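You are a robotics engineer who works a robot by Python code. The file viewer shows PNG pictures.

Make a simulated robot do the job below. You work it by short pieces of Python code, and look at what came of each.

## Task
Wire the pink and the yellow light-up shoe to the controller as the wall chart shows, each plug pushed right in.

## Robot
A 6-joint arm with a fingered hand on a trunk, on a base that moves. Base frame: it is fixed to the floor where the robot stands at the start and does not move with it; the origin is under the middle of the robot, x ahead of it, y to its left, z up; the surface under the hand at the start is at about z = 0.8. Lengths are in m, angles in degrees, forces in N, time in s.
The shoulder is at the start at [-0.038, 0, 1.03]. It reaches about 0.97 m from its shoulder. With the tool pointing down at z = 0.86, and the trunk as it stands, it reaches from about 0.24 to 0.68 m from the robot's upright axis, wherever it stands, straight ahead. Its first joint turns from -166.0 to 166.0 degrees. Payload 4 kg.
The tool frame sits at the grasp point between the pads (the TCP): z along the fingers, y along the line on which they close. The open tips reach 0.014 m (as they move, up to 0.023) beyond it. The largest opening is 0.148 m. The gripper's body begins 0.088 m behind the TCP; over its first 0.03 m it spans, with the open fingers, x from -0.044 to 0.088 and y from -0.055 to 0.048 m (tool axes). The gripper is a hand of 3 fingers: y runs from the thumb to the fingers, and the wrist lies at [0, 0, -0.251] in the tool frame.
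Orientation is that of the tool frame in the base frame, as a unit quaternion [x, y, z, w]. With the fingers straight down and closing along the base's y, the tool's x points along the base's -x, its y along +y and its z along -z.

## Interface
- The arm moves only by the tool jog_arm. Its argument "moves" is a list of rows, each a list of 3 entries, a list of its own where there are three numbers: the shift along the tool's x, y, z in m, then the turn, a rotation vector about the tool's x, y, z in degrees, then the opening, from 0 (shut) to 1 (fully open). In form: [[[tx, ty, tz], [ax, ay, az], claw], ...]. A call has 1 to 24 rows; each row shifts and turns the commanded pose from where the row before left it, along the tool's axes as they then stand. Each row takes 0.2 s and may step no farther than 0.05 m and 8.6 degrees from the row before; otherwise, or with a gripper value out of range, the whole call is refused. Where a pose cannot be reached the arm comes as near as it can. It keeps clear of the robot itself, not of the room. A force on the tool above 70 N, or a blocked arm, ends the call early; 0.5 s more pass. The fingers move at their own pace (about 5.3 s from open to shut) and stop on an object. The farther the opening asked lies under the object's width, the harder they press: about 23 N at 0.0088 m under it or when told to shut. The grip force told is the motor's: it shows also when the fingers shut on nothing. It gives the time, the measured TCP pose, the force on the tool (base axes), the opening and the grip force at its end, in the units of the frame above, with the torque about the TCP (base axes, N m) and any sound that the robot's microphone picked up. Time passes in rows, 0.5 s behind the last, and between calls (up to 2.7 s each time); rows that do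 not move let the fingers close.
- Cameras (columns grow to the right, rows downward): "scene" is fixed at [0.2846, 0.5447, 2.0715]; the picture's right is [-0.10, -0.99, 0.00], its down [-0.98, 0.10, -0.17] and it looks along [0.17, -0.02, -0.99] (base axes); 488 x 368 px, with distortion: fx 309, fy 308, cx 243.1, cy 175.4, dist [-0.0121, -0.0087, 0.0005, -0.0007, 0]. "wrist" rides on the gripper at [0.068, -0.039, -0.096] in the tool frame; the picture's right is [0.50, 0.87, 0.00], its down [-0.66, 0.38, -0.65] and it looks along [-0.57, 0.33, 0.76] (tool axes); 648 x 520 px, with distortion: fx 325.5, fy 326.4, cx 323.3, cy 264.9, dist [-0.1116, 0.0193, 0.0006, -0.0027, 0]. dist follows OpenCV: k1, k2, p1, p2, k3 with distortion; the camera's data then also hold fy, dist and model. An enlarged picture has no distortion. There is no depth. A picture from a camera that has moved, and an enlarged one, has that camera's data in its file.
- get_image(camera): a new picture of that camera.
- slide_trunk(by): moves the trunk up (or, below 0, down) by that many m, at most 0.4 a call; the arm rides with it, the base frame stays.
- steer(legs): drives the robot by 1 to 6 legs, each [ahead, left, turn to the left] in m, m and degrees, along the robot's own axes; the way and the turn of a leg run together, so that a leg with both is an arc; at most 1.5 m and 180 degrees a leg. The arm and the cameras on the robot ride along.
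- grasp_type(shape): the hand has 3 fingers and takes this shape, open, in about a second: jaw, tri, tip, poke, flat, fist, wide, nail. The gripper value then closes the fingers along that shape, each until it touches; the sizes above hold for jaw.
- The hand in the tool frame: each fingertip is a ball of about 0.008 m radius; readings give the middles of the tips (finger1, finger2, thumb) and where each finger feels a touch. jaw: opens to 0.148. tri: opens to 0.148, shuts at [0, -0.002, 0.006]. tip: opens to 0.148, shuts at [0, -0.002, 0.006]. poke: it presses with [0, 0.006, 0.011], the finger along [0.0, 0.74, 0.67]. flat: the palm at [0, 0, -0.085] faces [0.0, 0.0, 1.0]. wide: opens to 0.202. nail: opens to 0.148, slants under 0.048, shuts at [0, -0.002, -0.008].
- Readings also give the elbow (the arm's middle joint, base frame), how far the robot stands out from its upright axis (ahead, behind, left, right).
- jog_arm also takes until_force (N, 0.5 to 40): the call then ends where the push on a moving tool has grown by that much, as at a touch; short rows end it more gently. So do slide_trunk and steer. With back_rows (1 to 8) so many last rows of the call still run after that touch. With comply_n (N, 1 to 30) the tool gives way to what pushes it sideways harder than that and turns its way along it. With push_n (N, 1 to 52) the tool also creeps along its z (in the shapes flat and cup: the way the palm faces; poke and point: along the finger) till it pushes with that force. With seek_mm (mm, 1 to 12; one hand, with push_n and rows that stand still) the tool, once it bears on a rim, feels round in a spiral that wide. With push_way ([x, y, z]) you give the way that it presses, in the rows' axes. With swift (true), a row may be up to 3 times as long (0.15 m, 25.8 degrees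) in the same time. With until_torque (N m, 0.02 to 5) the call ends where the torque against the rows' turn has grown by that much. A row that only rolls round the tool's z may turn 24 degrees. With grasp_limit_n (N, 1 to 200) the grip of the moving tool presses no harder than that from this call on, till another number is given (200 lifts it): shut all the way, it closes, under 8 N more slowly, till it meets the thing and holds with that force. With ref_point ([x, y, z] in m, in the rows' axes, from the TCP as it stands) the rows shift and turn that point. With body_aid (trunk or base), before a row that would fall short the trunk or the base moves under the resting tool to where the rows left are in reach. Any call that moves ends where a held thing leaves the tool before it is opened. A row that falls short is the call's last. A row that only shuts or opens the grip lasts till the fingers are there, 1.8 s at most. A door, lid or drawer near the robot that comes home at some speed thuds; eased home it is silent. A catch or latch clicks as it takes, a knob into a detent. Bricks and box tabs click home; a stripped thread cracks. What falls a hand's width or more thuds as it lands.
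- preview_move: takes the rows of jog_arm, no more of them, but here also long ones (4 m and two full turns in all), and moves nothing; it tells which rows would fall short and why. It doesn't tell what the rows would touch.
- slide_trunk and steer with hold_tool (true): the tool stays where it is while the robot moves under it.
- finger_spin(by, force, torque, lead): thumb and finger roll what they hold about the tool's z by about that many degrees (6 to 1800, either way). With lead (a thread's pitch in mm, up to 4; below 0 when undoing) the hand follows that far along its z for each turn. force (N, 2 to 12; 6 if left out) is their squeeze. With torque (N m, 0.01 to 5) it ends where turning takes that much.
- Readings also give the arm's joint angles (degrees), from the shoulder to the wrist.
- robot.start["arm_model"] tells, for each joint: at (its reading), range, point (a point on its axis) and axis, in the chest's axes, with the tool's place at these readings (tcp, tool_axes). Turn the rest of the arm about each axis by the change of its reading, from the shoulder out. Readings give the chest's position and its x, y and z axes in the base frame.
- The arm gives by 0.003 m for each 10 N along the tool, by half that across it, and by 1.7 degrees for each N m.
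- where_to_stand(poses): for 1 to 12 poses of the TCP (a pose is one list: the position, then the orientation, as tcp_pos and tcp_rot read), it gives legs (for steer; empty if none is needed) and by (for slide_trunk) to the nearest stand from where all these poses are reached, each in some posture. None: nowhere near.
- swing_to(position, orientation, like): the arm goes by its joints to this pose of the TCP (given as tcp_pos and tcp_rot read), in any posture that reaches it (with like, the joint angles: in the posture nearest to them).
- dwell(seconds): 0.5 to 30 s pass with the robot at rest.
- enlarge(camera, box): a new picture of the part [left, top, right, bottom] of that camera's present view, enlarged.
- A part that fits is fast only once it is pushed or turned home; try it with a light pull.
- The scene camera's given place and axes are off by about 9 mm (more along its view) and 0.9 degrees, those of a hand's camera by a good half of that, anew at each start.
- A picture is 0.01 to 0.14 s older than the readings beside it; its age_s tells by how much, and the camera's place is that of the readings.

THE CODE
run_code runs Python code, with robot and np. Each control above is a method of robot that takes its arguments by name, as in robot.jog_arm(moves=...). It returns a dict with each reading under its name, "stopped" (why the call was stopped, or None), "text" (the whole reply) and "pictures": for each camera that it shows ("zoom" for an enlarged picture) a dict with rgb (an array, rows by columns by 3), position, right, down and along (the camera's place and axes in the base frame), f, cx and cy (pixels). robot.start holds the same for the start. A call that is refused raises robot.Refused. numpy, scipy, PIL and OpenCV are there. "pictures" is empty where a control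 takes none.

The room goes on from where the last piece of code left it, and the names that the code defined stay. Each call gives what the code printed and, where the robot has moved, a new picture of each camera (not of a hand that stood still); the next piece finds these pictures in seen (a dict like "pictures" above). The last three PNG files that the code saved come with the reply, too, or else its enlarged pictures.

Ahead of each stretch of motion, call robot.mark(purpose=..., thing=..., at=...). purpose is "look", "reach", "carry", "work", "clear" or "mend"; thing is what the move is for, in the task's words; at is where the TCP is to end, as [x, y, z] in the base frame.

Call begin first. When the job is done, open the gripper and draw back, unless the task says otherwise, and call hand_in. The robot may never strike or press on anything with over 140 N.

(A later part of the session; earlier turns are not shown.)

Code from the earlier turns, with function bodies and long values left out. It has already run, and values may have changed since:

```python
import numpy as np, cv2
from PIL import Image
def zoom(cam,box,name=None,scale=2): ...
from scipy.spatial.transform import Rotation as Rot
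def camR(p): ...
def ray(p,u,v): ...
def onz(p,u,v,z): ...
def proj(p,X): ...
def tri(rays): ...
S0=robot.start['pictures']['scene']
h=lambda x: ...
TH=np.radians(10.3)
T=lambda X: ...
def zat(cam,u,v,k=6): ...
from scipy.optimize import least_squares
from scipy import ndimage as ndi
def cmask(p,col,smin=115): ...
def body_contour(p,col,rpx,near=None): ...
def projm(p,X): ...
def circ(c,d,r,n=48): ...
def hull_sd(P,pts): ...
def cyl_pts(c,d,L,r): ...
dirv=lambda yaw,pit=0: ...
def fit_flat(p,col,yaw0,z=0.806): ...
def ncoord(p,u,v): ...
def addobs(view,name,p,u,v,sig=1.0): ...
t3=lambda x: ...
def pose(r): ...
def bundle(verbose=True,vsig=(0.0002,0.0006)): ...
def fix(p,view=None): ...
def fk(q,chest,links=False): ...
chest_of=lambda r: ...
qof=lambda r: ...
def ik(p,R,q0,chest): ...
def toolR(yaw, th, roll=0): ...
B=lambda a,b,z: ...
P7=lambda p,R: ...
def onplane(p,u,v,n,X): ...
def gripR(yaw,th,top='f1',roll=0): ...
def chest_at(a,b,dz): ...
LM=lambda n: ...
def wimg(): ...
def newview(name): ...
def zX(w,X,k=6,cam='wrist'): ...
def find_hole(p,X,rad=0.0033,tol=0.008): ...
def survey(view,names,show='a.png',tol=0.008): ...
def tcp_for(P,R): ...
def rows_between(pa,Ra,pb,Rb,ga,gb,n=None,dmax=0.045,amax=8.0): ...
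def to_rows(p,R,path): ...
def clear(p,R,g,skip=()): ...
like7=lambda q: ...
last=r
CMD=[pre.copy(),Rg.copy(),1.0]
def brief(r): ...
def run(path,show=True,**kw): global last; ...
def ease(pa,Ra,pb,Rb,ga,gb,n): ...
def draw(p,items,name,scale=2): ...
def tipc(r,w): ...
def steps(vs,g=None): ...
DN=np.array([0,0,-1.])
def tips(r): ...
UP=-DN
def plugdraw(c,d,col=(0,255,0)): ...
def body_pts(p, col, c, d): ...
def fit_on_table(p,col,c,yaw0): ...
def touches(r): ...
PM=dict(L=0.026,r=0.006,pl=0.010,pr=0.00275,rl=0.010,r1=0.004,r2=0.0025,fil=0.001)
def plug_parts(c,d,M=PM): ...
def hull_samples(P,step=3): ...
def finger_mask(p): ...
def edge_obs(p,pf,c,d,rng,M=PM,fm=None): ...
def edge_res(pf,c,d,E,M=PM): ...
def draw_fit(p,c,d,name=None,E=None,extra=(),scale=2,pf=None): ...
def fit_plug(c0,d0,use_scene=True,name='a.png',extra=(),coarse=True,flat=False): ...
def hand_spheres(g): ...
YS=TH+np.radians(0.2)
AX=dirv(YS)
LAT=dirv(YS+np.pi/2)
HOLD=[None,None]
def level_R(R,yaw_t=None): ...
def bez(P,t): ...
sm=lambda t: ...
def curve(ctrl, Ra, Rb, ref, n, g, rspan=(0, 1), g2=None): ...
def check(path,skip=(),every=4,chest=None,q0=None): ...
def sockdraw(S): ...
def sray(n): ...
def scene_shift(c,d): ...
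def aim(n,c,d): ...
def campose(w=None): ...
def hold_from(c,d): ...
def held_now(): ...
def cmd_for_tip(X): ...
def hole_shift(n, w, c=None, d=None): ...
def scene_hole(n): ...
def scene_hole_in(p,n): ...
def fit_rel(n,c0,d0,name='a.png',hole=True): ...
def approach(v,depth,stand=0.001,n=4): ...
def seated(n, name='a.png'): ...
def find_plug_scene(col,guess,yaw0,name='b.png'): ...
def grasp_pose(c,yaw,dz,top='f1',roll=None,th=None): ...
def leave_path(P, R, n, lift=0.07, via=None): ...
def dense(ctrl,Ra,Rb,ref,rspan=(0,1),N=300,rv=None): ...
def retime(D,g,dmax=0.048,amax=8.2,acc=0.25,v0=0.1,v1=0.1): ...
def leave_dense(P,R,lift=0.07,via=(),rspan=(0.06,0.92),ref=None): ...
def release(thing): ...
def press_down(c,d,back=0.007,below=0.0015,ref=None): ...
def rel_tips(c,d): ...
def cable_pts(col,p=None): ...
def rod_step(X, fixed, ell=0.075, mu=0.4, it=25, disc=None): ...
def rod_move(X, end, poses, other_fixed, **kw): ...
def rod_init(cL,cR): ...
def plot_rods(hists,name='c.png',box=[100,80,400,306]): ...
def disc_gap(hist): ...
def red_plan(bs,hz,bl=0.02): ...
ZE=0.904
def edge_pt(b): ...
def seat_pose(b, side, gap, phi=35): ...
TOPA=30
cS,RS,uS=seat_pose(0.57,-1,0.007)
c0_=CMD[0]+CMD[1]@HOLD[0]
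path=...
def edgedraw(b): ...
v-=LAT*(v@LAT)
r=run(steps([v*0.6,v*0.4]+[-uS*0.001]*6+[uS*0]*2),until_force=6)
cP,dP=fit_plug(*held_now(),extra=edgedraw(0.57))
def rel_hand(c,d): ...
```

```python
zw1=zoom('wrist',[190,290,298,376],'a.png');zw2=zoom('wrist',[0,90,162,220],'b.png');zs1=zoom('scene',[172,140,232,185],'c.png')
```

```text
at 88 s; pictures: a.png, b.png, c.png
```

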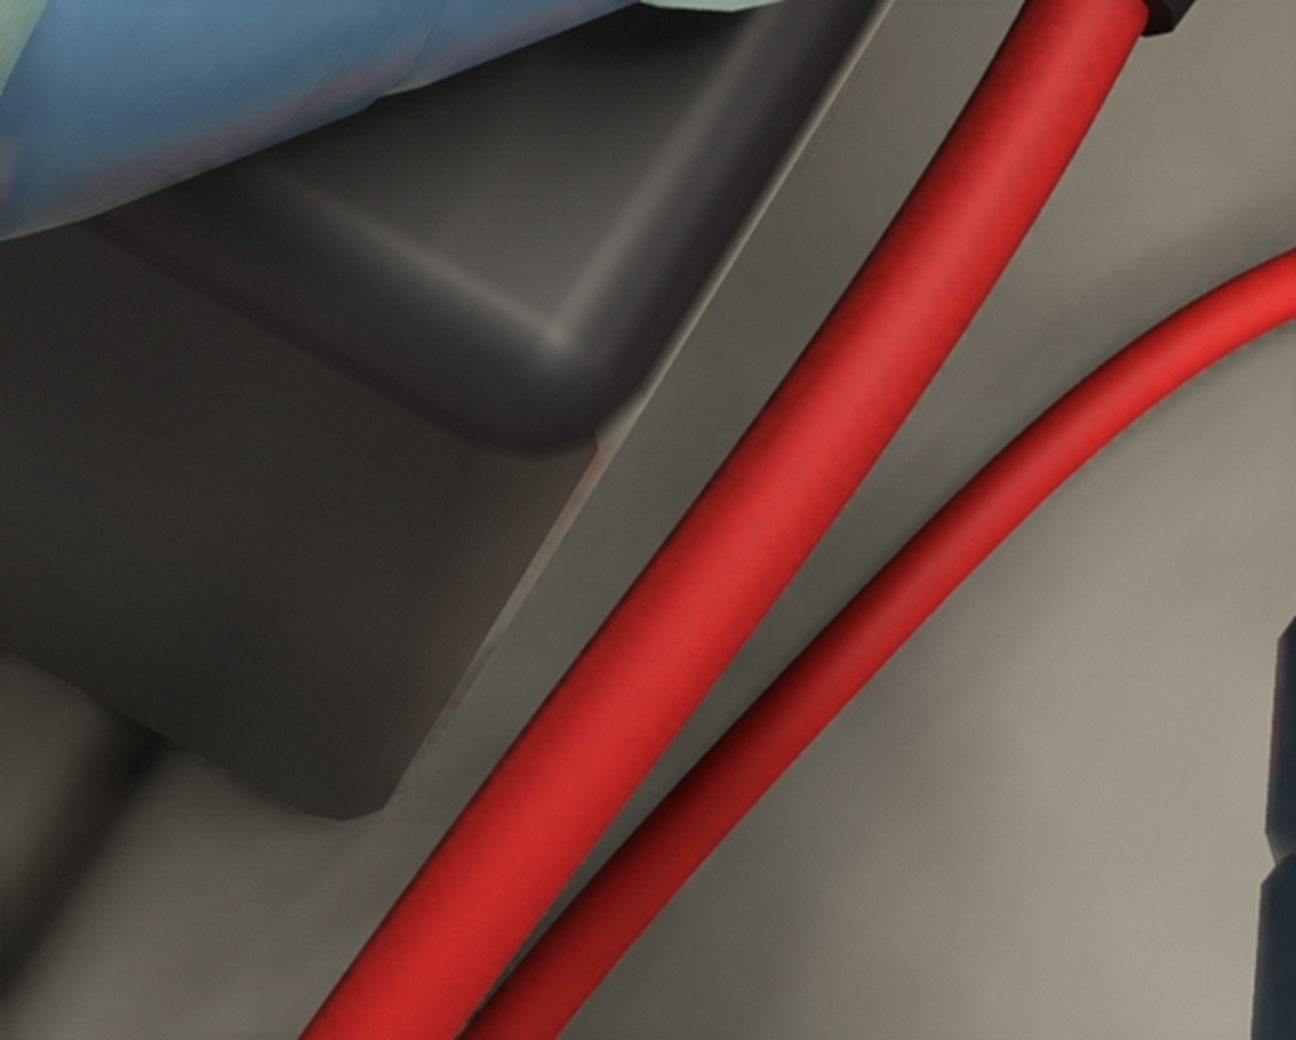

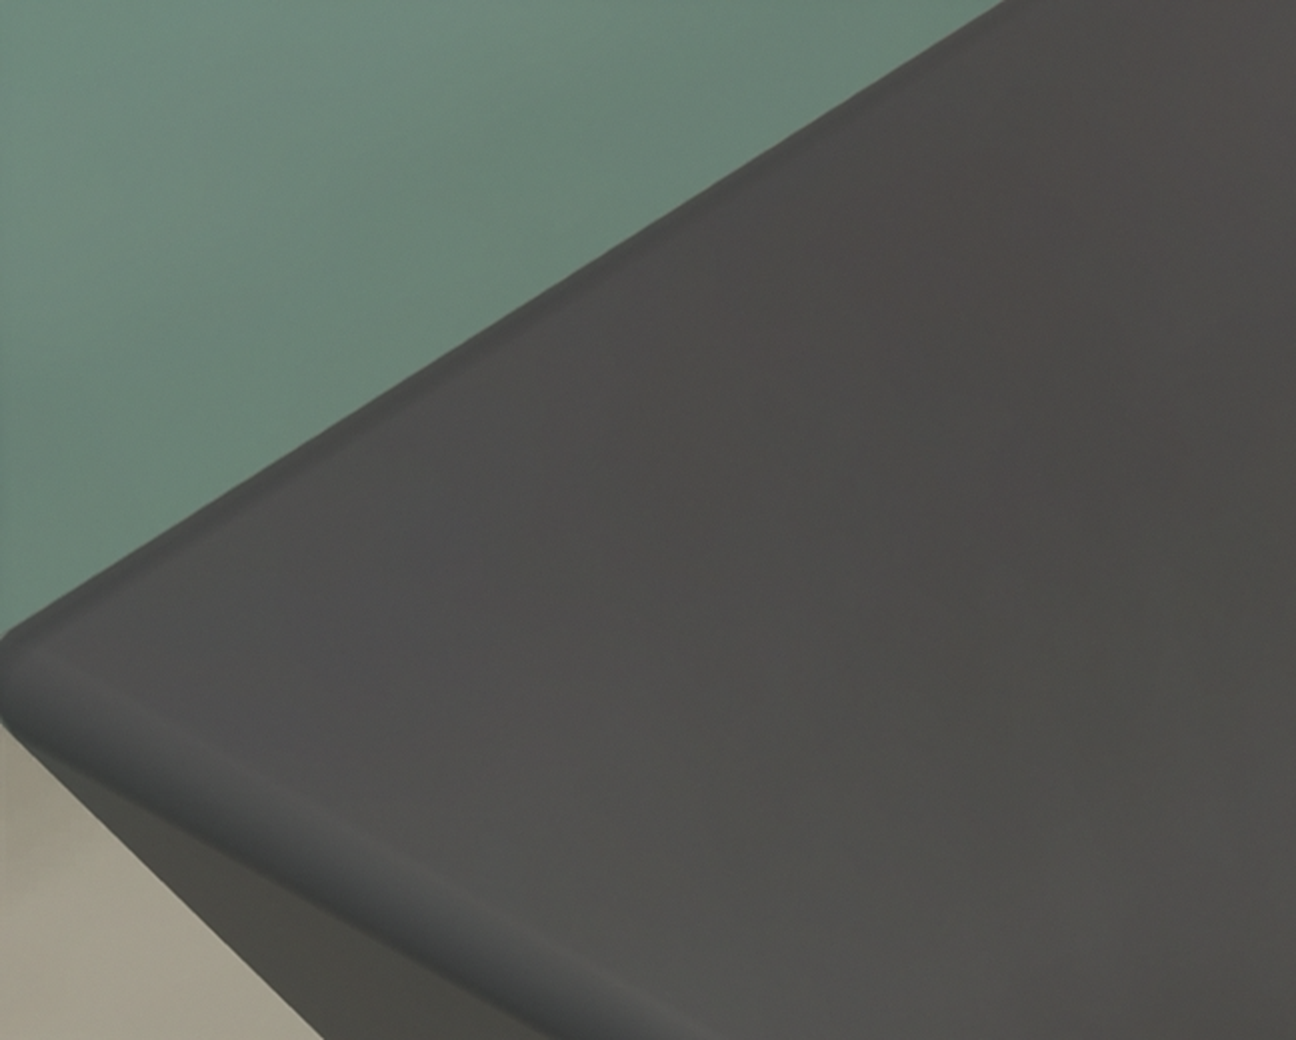

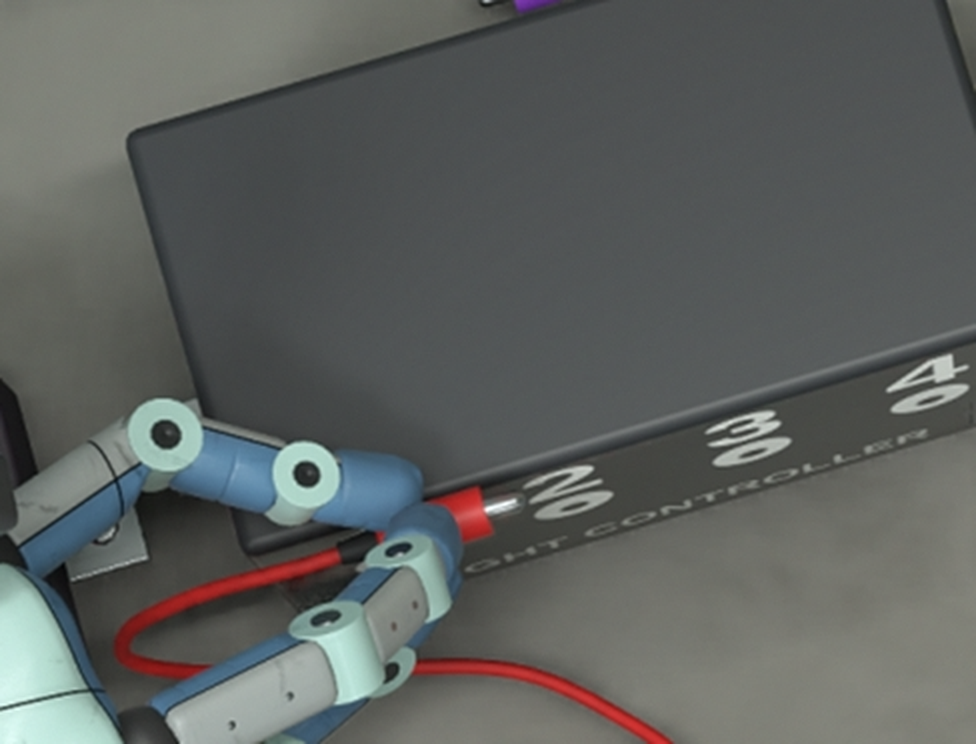

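```python
A_=[];b_=[]
for p,uvs in [(zw2,[(1003,0),(20,624)]),(zs1,[(140,129),(490,26)])]:
    for uv in uvs:
        o,d=ray(fix(p),h(uv[0]),h(uv[1]));o=T(o);d=T(d);n=np.array([-d[2],d[0]]);n/=np.linalg.norm(n);A_.append(n);b_.append(n@o[[0,2]]-0.004)
x=np.linalg.lstsq(np.array(A_),np.array(b_),rcond=None)[0];print('back',x[0]+0.004,'top',x[1]+0.004,np.array(A_)@x-b_)
print([T(x) if i==0 else x for i,x in enumerate(tri([ray(fix(zw1),h(553),h(335)),ray(fix(zs1),h(253),h(535))]))])
print('left face bottom',T(onz(fix(zw1),h(160),h(735),0.8003)),'end of fillet on left face',T(onplane(fix(zw1),h(300),h(345),LAT,LM('p1')+LAT*0.031)))
print(T(wimg()['position']))
```

```text
back 0.7457152585588687 top 0.9038764242965095 [-0.0002  0.0002  0.0003 -0.0003]
[array([0.639 , 0.6114, 0.9067]), [0.0011, 0.0011]]
left face bottom [0.6475 0.6147 0.8003] end of fillet on left face [0.6444 0.6155 0.9039]
[0.6366 0.6435 1.0203]
at 88 s; pictures: none, as the robot has not moved
```

```python
ZE=0.9057;hold_from(cP,dP)
r=run(steps([UP*0.003-AX*0.001,UP*0.003+AX*0.001,AX*0.0015]),show=False);print(last['finger_force'])
def edge_offset(c):
    # a-distance of the plug's middle in front of the controller's face, as the wrist picture shows it
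    w=wimg();b=T(c)[1];sg=np.sign(held_now()[1]@LAT);p=zX(w,edge_pt(b+sg*0.04));pf=fix(p);g=cv2.GaussianBlur(p['rgb'].mean(2).astype(np.float32),(0,0),1)
    xs=np.arange(-0.004,0.004,0.0001);E=np.array([edge_pt(b+sg*t)-UP*0.004 for t in np.linspace(0.03,0.055,20)])
    val=[ndi.map_coordinates(g,projm(pf,E+AX*x)[:,::-1].T,order=1).mean() for x in xs]
    x=xs[np.argmax(np.abs(np.gradient(val)))];return x
cP,dP=fit_plug(*held_now(),extra=edgedraw(0.57));x=edge_offset(cP);print('edge shift',x,'plug-edge',T(cP-edge_pt(0.57)-AX*x));rel_hand(cP,dP);
```

```text
stopped: None | T [0.6275 0.5789 0.9211] err mm [0.7 0.3 0.4] deg [ 0.07 -0.11  0.27] F [ 0.5 -0.2  0.1]
5.4
wrist: c [0.6321 0.5714 0.9138] yaw -91.9 pitch -0.3 tip [0.6313 0.5484 0.9137] inl 112
both : c [0.6321 0.5713 0.9137] yaw -91.9 pitch -0.2 tip [0.6313 0.5483 0.9136] inl 115 scene shift [ 0.0006 -0.0006]
edge shift -0.00040000000000000625 plug-edge [-0.0029  0.0013  0.008 ]
tips [array([-1.5,  1.1, 12.3]), array([ -6.7, -12. ,   3.5]), array([-7.1, 10.7,  2.6])] touch [array([-2. ,  0.9,  5.9]), array([-6.2, -6.1,  1.5]), array([-5.9,  4.8,  1. ])] tcp [-8.1  0.2  9.7] lean 60.8
at 89 s; pictures: scene, wrist, a.png
```

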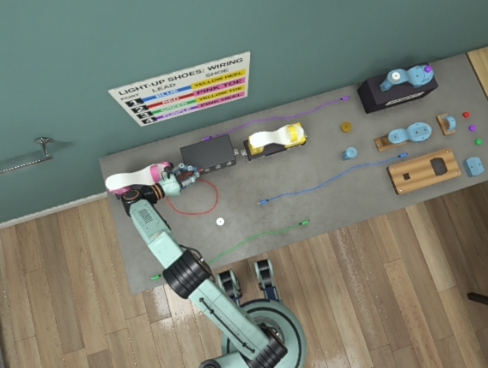

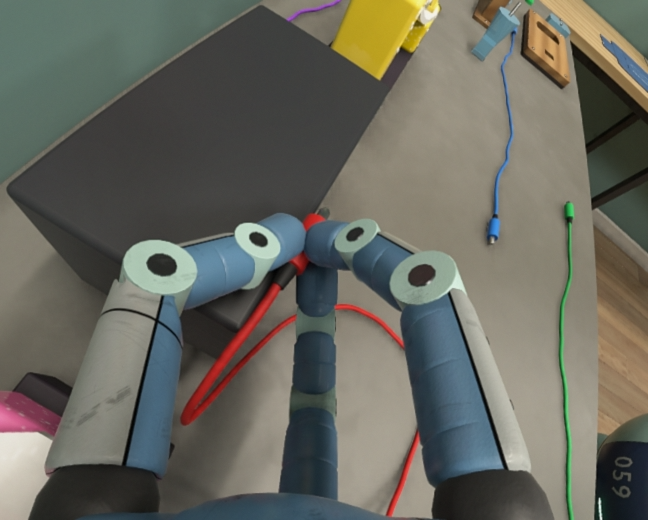

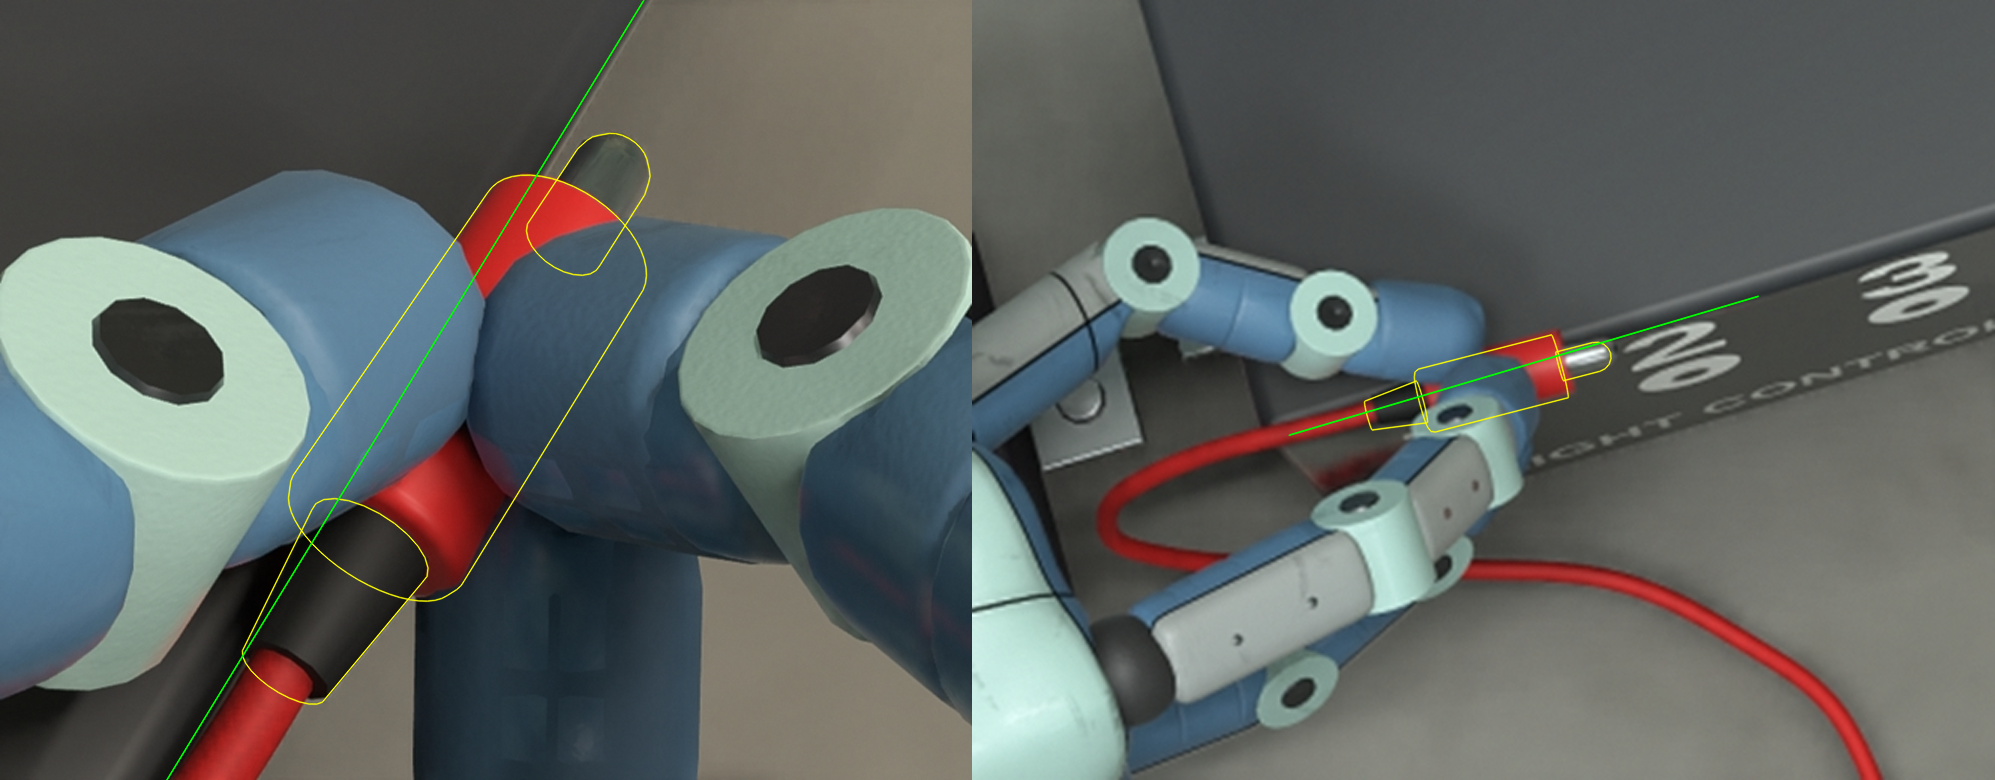

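```python
r=run(steps([DN*0.0015,DN*0.0015,-uS*0.001,uS*0,uS*0]),show=False);print(T(r['mean force']),r['finger_force'])
cP,dP=fit_plug(*held_now(),name=None,use_scene=False);print('plug-edge',T(cP-edge_pt(0.57)-AX*edge_offset(cP)));hold_from(cP,dP)
if np.array(r['mean force'])@uS>0.8:
    r=run(steps([-uS*0.001]*4+[uS*0]*2),grasp_limit_n=2.5);print(T(r['mean force']))
cP,dP=fit_plug(*held_now(),extra=edgedraw(0.57));print('plug-edge',T(cP-edge_pt(0.57)-AX*edge_offset(cP)));rel_hand(cP,dP);hold_from(cP,dP)
```

```text
stopped: None | T [0.6283 0.579  0.9178] err mm [0.8 0.4 0.9] deg [ 0.12 -0.32  0.22] F [-1.9 -0.5  5. ]
[-0.6949 -0.3006  5.3   ] 7.8
wrist: c [0.6332 0.5679 0.9083] yaw -90.6 pitch -0.4 tip [0.633  0.5449 0.9081] inl 120
plug-edge [-0.003  -0.0021  0.0026]
clock: 91.5
tcp_pos: [0.5152, 0.6832, 0.9169]
tcp_rot: [0.677, -0.49, 0.486, 0.255]
force: [-2.3, 0.9, 7.5]
mean force: [-3.34, -0.28, 9.44]
wrist_torque: [-0.01, -0.05, -0.04]
grip_width: 0.01
finger_force: 3.0
fingertips: [[0.0071, 0.0039, 0.0043], [-0.0104, 0.0092, 0.0049], [-0.0003, -0.0131, 0.0049]]
touch: [[0.0034, 0.0014, 0.009], [-0.0077, 0.0034, 0.0052], [-0.0021, -0.0084, 0.0055]]
joint angles: [-27.2, 48.8, 0.0, 68.9, 110.6, -86.0, 47.1]
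joints allow a turn about the tool's z of: [120.0, -220.0]
stopped: None | T [0.6291 0.5801 0.9169] err mm [-0.6  1.4  3.3] deg [-0.15 -0.4   0.03] F [-2.1  1.3  7.5]
[-3.3362  0.3217  9.44  ]
wrist: c [0.6315 0.5674 0.907 ] yaw -90.3 pitch -0.5 tip [0.6314 0.5444 0.9067] inl 127
both : c [0.6315 0.5674 0.9069] yaw -90.3 pitch -0.6 tip [0.6314 0.5444 0.9067] inl 127 scene shift [0.0003 0.    ]
plug-edge [-0.0036 -0.0026  0.0012]
tips [array([-4.6,  2.6, 14. ]), array([-10. , -10.8,   2.7]), array([-11. ,  13.6,   0.5])] touch [array([-2.5,  2.9,  7.9]), array([-9.9, -4.4,  2.1]), array([-10.1,   8.6,   1. ])] tcp [-12.2   2.4   8.9] lean 62.1
at 91 s; pictures: scene, wrist, a.png
```

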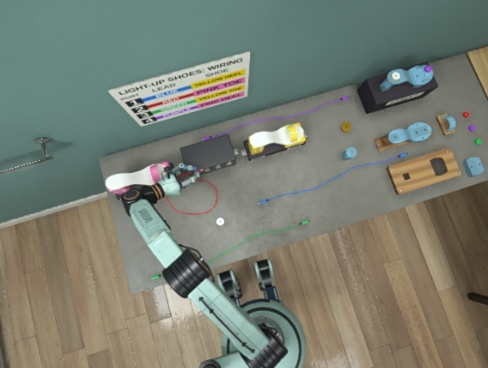

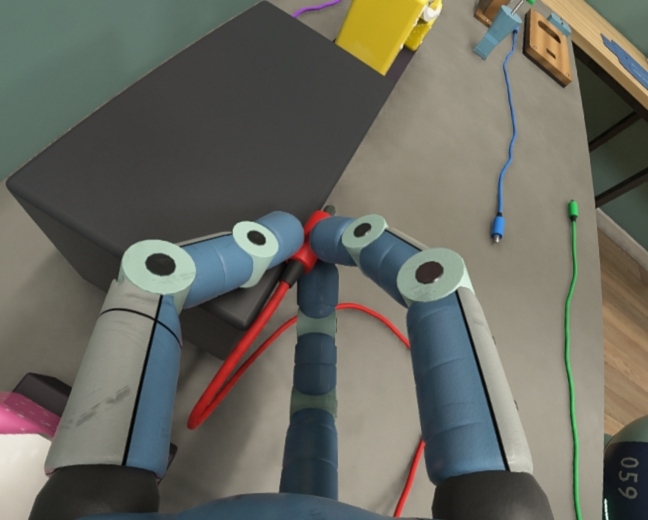

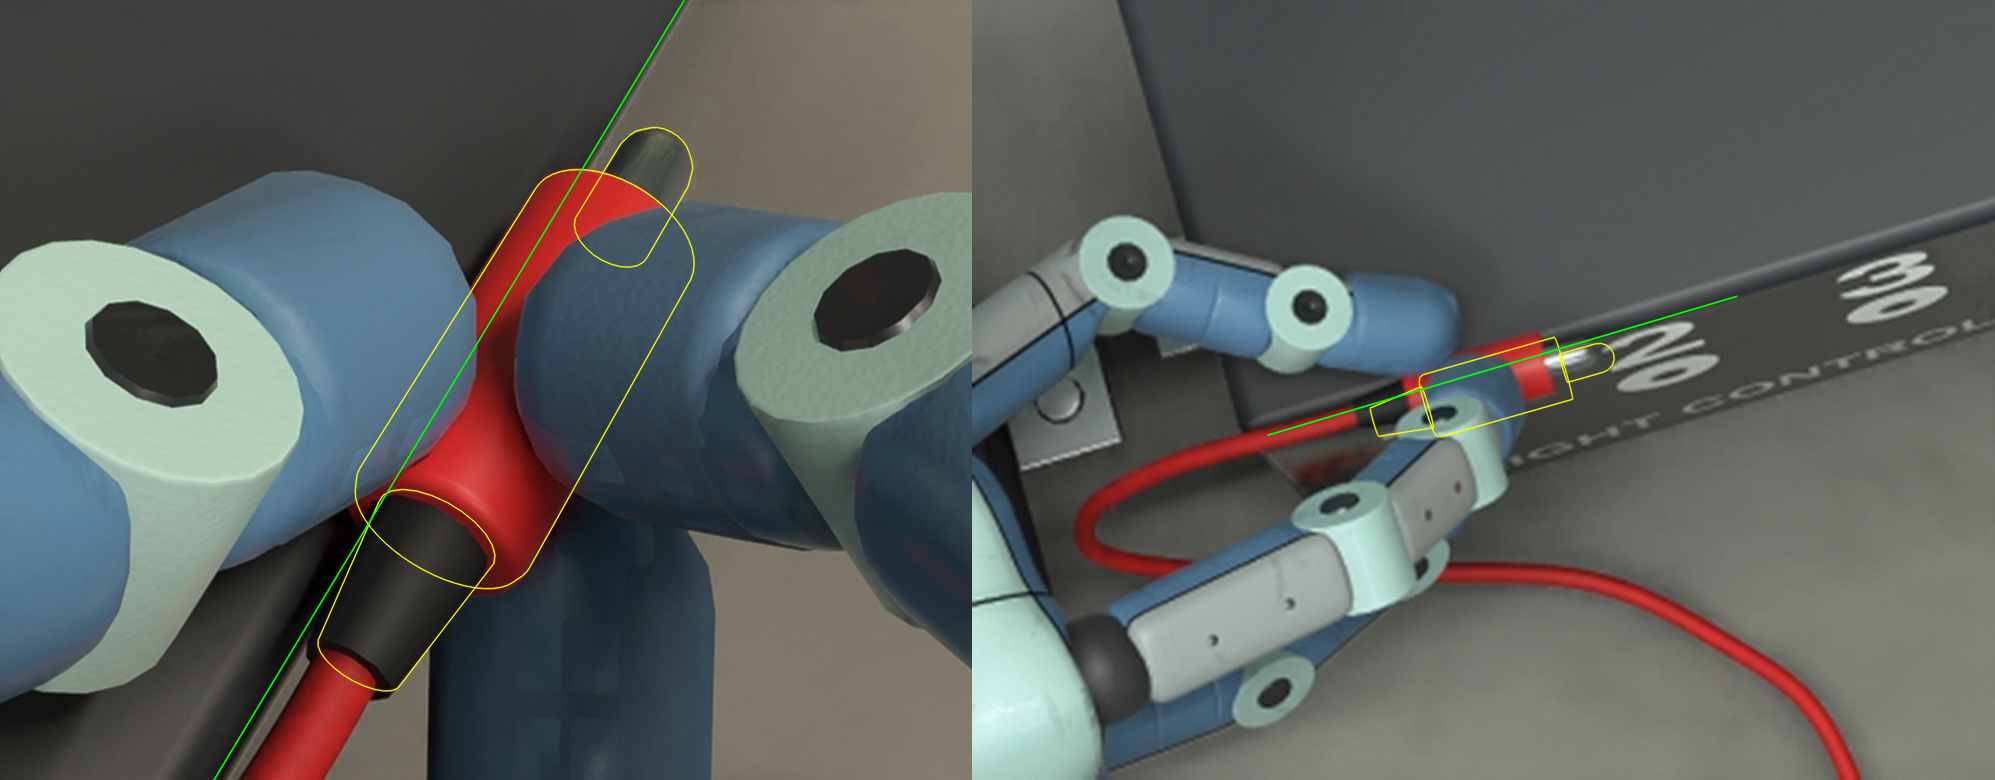

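```python
def fit_plug(c0,d0,use_scene=True,name='a.png',extra=(),coarse=True,flat=False):
    w=wimg();zw=zat('wrist',*proj(fix(w),c0),k=4.6);pfw=fix(zw);fm=finger_mask(zw)
    zs=zat('scene',*proj(fix(S0),c0),k=10);pfs=fix(zs);fms=cv2.erode(finger_mask(zs),np.ones((7,7),np.uint8))
    x0=np.r_[c0,np.arctan2(d0[1],d0[0]),np.arcsin(d0[2]),0,0]
    sig=np.array([.003,.003,.0005 if flat else .003,.2,.003 if flat else .2,.0007,.0007])
    def solve(x,rngs,scene):
        for rng in rngs:
            Ew=edge_obs(zw,pfw,x[:3],dirv(*x[3:5]),rng,PM,fm)
            Es=edge_obs(zs,pfs,x[:3]+[x[5],x[6],0],dirv(*x[3:5]),min(rng,4),PM,fms) if scene else []
            def f(x):
                o=[edge_res(pfw,x[:3],dirv(*x[3:5]),Ew),(x-x0)/sig*0.7]
                if scene and sum(len(e) for e in Es): o+=[0.5*edge_res(pfs,x[:3]+[x[5],x[6],0],dirv(*x[3:5]),Es),np.repeat(x[5:7]/0.0014,8)]
                return np.concatenate(o)
            x=least_squares(f,x,loss='cauchy',f_scale=max(0.5,rng/4),x_scale=[1e-3]*3+[.03,.03,1e-3,1e-3],max_nfev=15).x
        e=edge_res(pfw,x[:3],dirv(*x[3:5]),Ew);return x,int((np.abs(e)<0.7).sum()),Ew,Es
    l=c0-pfw['position'];l/=np.linalg.norm(l);res=[]
    def tryit(s,rngs):
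        try: res.append(solve(s,rngs,False))
        except Exception as ex: pass
    for a,b in [(0,0),(1,0),(-1,0),(0,1),(0,-1)]:
        v=(pfw['right']*a+pfw['down']*b)*0.002
        tryit(x0+np.r_[v-l*v[2]/l[2] if flat else v,0,0,0,0],(14,8,4,2))
    xb=max(res,key=lambda t:t[1])[0]
    for dl in (-0.005,-0.0025,0.0025,0.005): tryit(xb+np.r_[l*dl,0,0,0,0],(5,3,2))
    x,n,Ew,Es=max(res,key=lambda t:t[1]);tip=lambda x:T(x[:3]+dirv(*x[3:5])*0.023)
    print('wrist: c',T(x[:3]),'yaw %.1f pitch %.1f'%(np.degrees(x[3]-TH),np.degrees(x[4])),'tip',tip(x),'inl',n)
    if use_scene:
        x,n,Ew,Es=solve(x,(4,3,2),True)
        print('both : c',T(x[:3]),'yaw %.1f pitch %.1f'%(np.degrees(x[3]-TH),np.degrees(x[4])),'tip',tip(x),'inl',n,'scene shift',T([x[5],x[6],0])[:2])
    c,d=x[:3],dirv(*x[3:5])
    if name:
        a=draw_fit(zw,c,d,extra=extra,scale=1.5);b=draw_fit(zs,c,d,extra=extra,scale=780/zs['rgb'].shape[0])
        Image.fromarray(np.hstack([a,b[:780]])).save(name)
    return c,d
cP,dP=fit_plug(*held_now(),extra=edgedraw(0.57));print('plug-edge',T(cP-edge_pt(0.57)-AX*edge_offset(cP)));rel_hand(cP,dP);hold_from(cP,dP)
```

```text
wrist: c [0.6317 0.5695 0.9098] yaw -90.7 pitch -1.3 tip [0.6314 0.5466 0.9092] inl 134
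both : c [0.6317 0.5697 0.91  ] yaw -90.8 pitch -1.5 tip [0.6314 0.5467 0.9094] inl 133 scene shift [0.0011 0.0003]
plug-edge [-0.0032 -0.0003  0.0043]
tips [array([-2.3,  0.5, 11.6]), array([ -7.4, -12.8,   0.2]), array([-8.8, 11.6, -1.8])] touch [array([-0.2,  0.9,  5.5]), array([-7.5, -6.4, -0.4]), array([-7.8,  6.6, -1.4])] tcp [-9.9  0.3  6.4] lean 62.5
at 91 s; pictures: a.png
```

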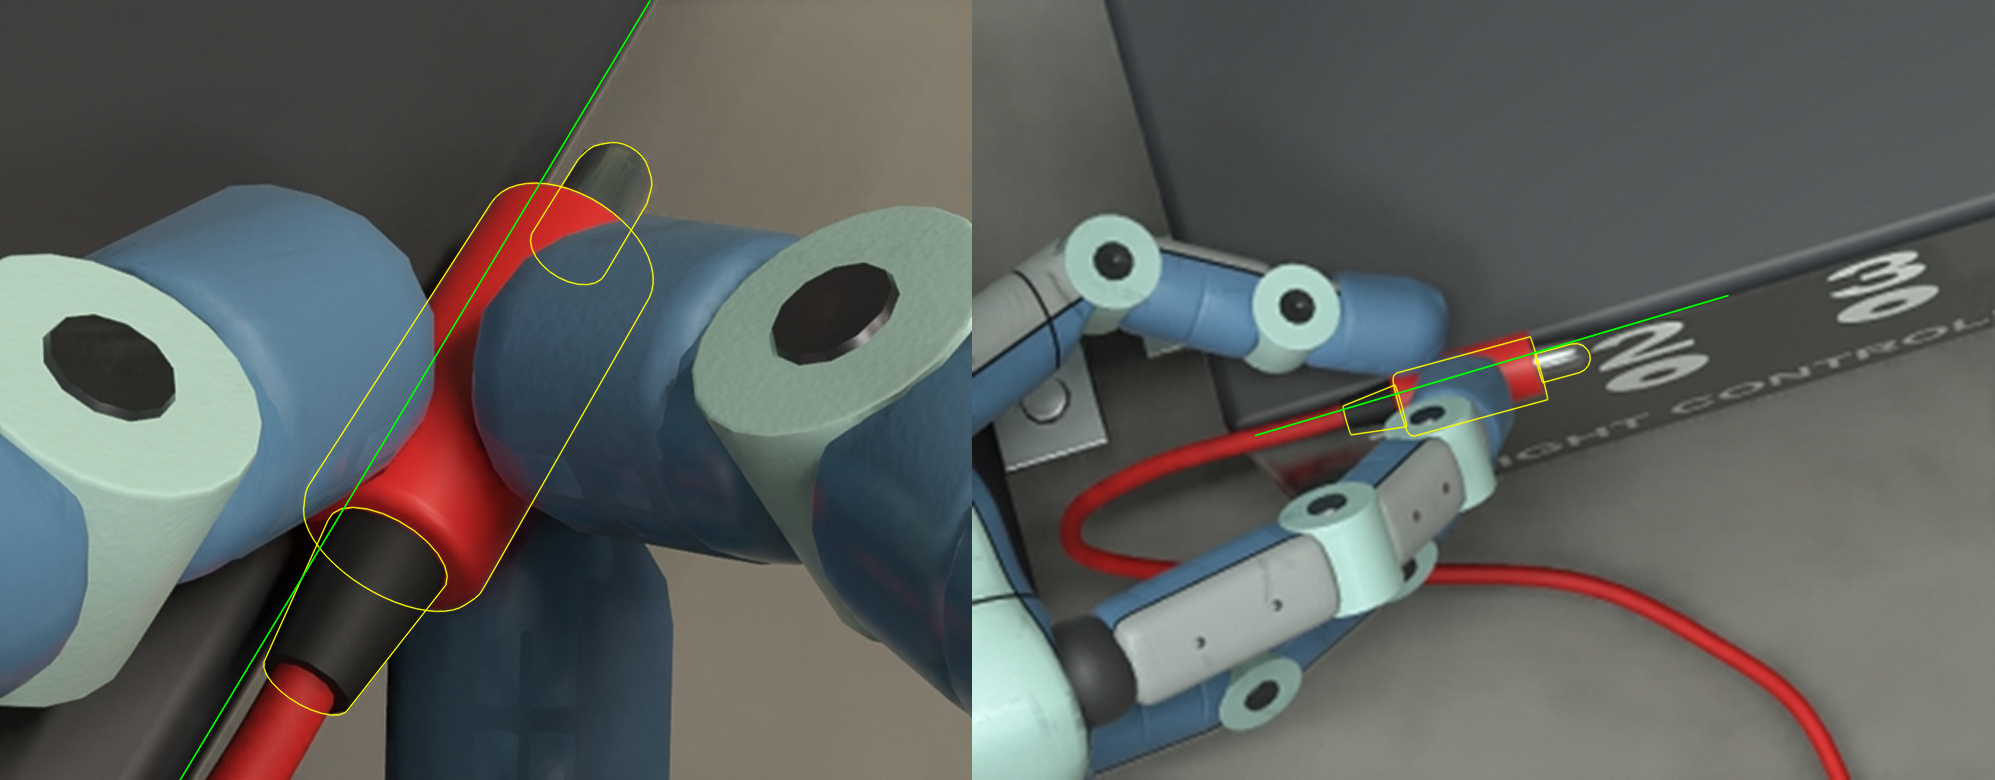

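```python
r=run(steps([-uS*0.0008,-uS*0.0007]),show=False)
r=run(steps([uS*0,uS*0,uS*0.002,uS*0.004,uS*0.006]),grasp_limit_n=18)
cP,dP=fit_plug(*held_now(),extra=edgedraw(0.57));rel_hand(cP,dP);hold_from(cP,dP)
def upright(R):
    # plug level along the sockets' axis, top finger straight above it
    R1=level_R(R);e=R1@dirv(np.radians(TOPA));e-=AX*(e@AX);e/=np.linalg.norm(e)
    return Rot.from_rotvec(AX*np.arctan2(np.cross(e,UP)@AX,e@UP)).as_matrix()@R1
def to_socket(n,ctrl_mid,stand=0.009,rspan=(0,0.9),**kw):
    Rb=upright(CMD[1]);c0_=CMD[0]+CMD[1]@HOLD[0];c1=LM(n)-AX*(0.023+stand)+UP*0.001
    return retime(dense([c0_]+ctrl_mid(c0_,c1)+[c1],CMD[1],Rb,HOLD[0],rspan=rspan),0.0,**kw)
path=to_socket('p2',lambda a,b:[a+B(-0.04,0,0.015),b+B(-0.04,0.008,0.005)],dmax=0.03,amax=7.5);check(path);
```

```text
stopped: None | T [0.6293 0.5798 0.9154] err mm [-1.2  1.2  3. ] deg [-0.15 -0.4   0.03] F [-4.2  2.1  9.2]
clock: 93.5
tcp_pos: [0.5122, 0.6813, 0.9208]
tcp_rot: [0.679, -0.49, 0.484, 0.255]
force: [-0.3, -0.3, -0.6]
wrist_torque: [-0.01, 0.01, -0.05]
grip_width: 0.0092
finger_force: 12.8
fingertips: [[0.0051, 0.0029, 0.0058], [-0.0088, 0.0088, 0.0053], [0.0, -0.0114, 0.0047]]
touch: [[0.0009, 0.0008, 0.0072], [-0.0072, 0.0041, 0.0052], [-0.0021, -0.0072, 0.0051]]
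joint angles: [-27.3, 47.4, 0.0, 70.6, 110.7, -85.9, 47.4]
joints allow a turn about the tool's z of: [120.0, -220.0]
stopped: None | T [0.6258 0.5787 0.9208] err mm [ 2.1  0.1 -1.4] deg [ 0.02 -0.13  0.08] F [-0.3 -0.2 -0.6]
wrist: c [0.6275 0.5673 0.9143] yaw -85.6 pitch -5.2 tip [0.6292 0.5445 0.9123] inl 115
both : c [0.6275 0.5674 0.9144] yaw -85.6 pitch -5.2 tip [0.6292 0.5445 0.9123] inl 115 scene shift [ 0.0014 -0.    ]
tips [array([-3.4,  1.6, 10.5]), array([ -7.5, -10.4,   2.3]), array([-8.4, 11.5,  0. ])] touch [array([-3.8,  1.3,  5.6]), array([-7.9, -5.6,  1.4]), array([-8.1,  6.8,  0.2])] tcp [-10.9   1.7   7.2] lean 68.3
rows 17 step 0.009 7.5 ikerr 0.0 margin [135.  71.  14.  53.  29. 114.] min|J5| 59 max dq 11 end [ -5.  30. 130.   6. -59.  57.] clear (0.0097, 'tip2', 'ctrl') at row 0
at 93 s; pictures: scene, wrist, a.png
```

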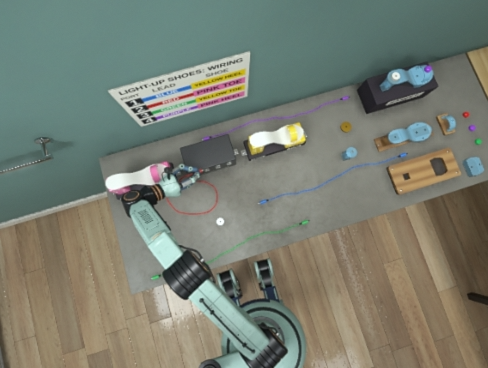

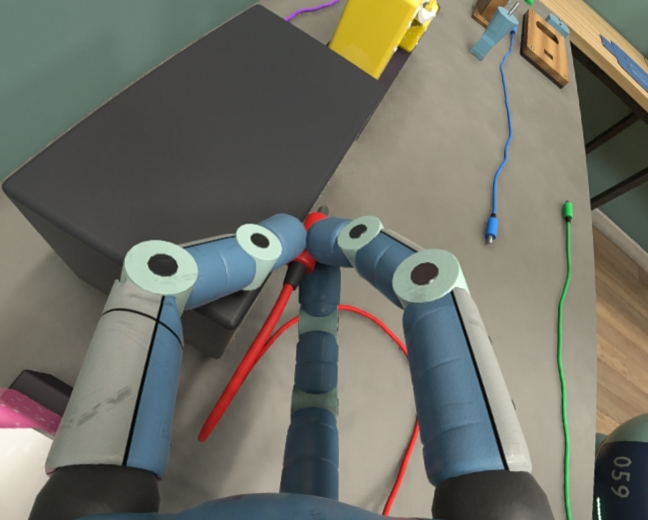

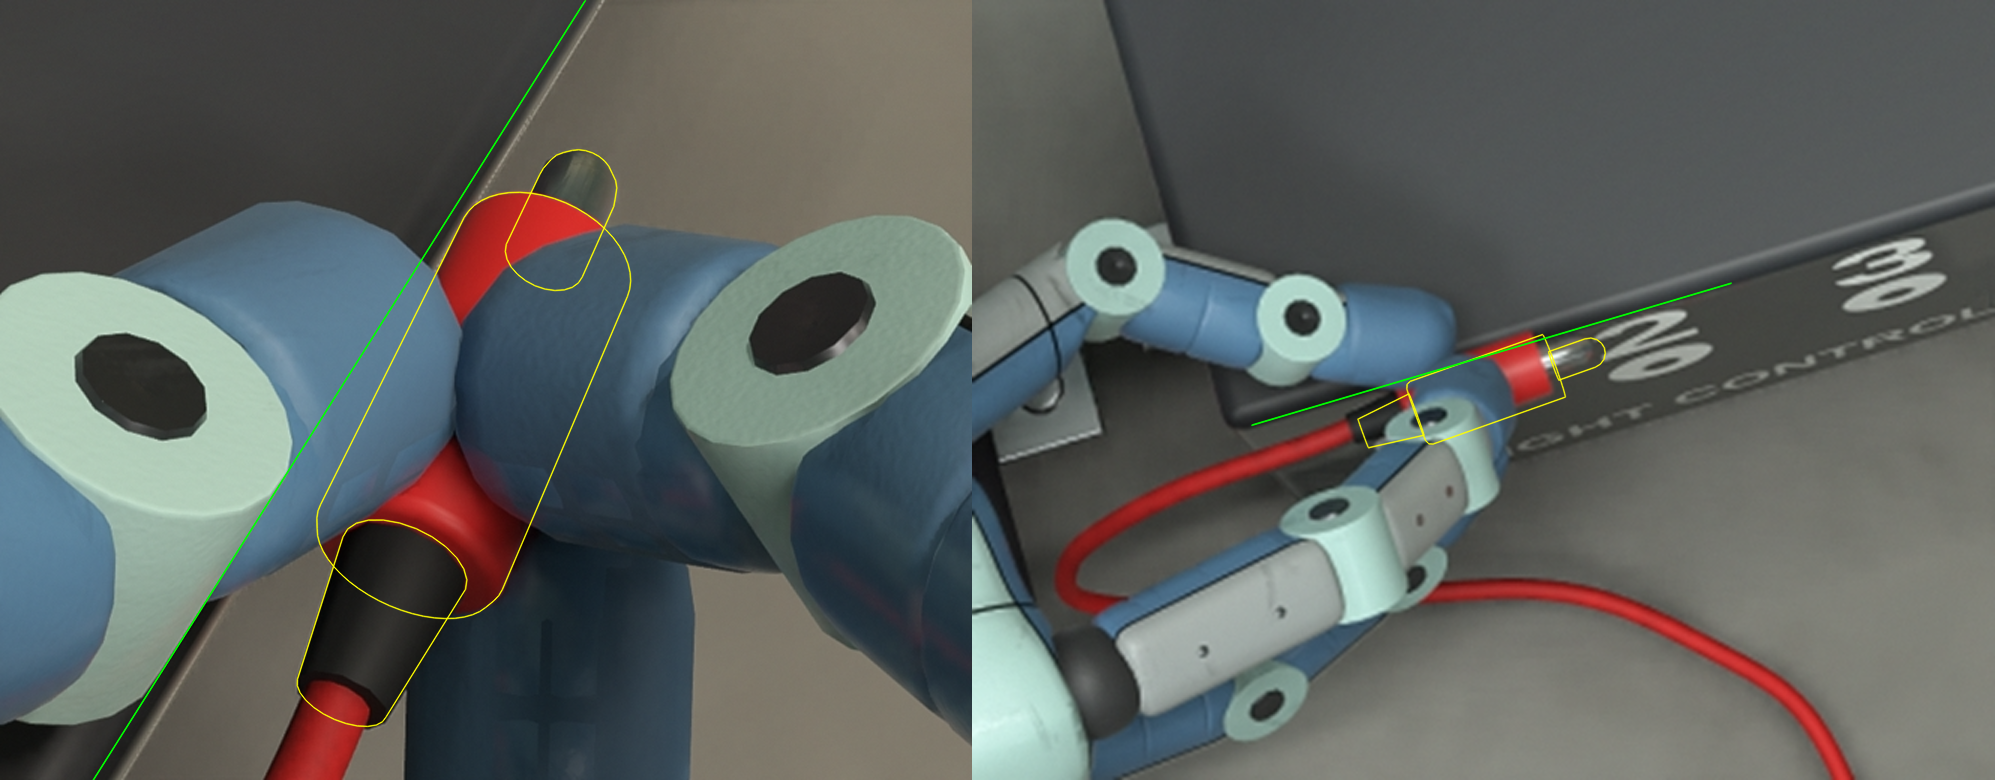

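```python
def seat_rows(b,side,c,depth,phi=42,R1=None):
    # from just above the edge: settle on it, then press 'depth' along the hand's own down
    u=UP*np.cos(np.radians(phi))-AX*np.sin(np.radians(phi));x=edge_offset(c)
    v=edge_pt(b)+AX*(x+0.0004)+u*0.0057-c;v-=LAT*(v@LAT);print('edge shift',round(x,4),'to go',T(v))
    c0=CMD[0]+CMD[1]@HOLD[0];R1=CMD[1] if R1 is None else R1
    p1=curve([c0,c0+v+UP*0.003-AX*0.0005,c0+v],CMD[1],R1,HOLD[0],4,0.0,rspan=(0,0.7))+[(c0+v-u*0.001-R1@HOLD[0],R1,0.0)]
    n=int(round((depth-0.001)/0.00125));p2=[(p1[-1][0]-u*(depth-0.001)*(i+1)/n,R1,0.0) for i in range(n)]
    return p1,p2+p2[-1:]*2,u
p1,p2,uS=seat_rows(0.57,-1,cP+B(0,0.001,0.0012),0.0065,R1=Rot.from_rotvec(-LAT*np.radians(7)).as_matrix()@CMD[1])
r=run(p1,show=False,grasp_limit_n=6)
r=run(p2,grasp_limit_n=2.5);print(T(r['mean force']))
cP,dP=fit_plug(edge_pt(0.57)+uS*0.0055,-LAT,extra=edgedraw(0.57));print('plug-edge',T(cP-edge_pt(0.57)-AX*edge_offset(cP)));rel_hand(cP,dP);hold_from(cP,dP)
```

```text
edge shift -0.0008 to go [ 0.0037  0.     -0.0057]
stopped: None | T [0.6276 0.5795 0.9171] err mm [0.5 0.9 1.8] deg [0.13 0.04 0.23] F [-1.9 -0.5  1.7]
clock: 96.4
tcp_pos: [0.5148, 0.684, 0.915]
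tcp_rot: [0.65, -0.51, 0.519, 0.219]
force: [-6.4, 0.6, 9.5]
mean force: [-5.45, 0.49, 9.25]
wrist_torque: [-0.09, -0.05, -0.08]
grip_width: 0.0097
finger_force: 2.3
fingertips: [[0.009, 0.0042, 0.0063], [-0.0087, 0.0098, 0.005], [0.0001, -0.0125, 0.0053]]
touch: [[0.0049, 0.0034, 0.0097], [-0.0065, 0.0046, 0.0045], [-0.0015, -0.007, 0.0047]]
joint angles: [-27.5, 48.5, 0.0, 71.7, 107.5, -85.1, 55.9]
joints allow a turn about the tool's z of: [110.0, -220.0]
stopped: None | T [0.6288 0.5809 0.915 ] err mm [-2.   2.3  3.8] deg [-0.16 -0.19 -0.09] F [-6.2  1.7  9.5]
[-5.2746  1.4566  9.25  ]
wrist: c [0.6333 0.5683 0.9102] yaw -87.7 pitch 0.9 tip [0.6343 0.5453 0.9105] inl 132
both : c [0.6333 0.5683 0.9102] yaw -87.7 pitch 0.8 tip [0.6343 0.5453 0.9106] inl 127 scene shift [-0.0006  0.0007]
plug-edge [-0.0014 -0.0017  0.0045]
tips [array([-0.8,  1.4, 10.7]), array([ -8.5, -12.2,   0.5]), array([-8.5, 11.5, -3.5])] touch [array([ 0.3, -0.2,  5.7]), array([-8.9, -6.6, -0. ]), array([-8.7,  5.9, -1.8])] tcp [-11.    1.    4.8] lean 62.6
at 96 s; pictures: scene, wrist, a.png
```

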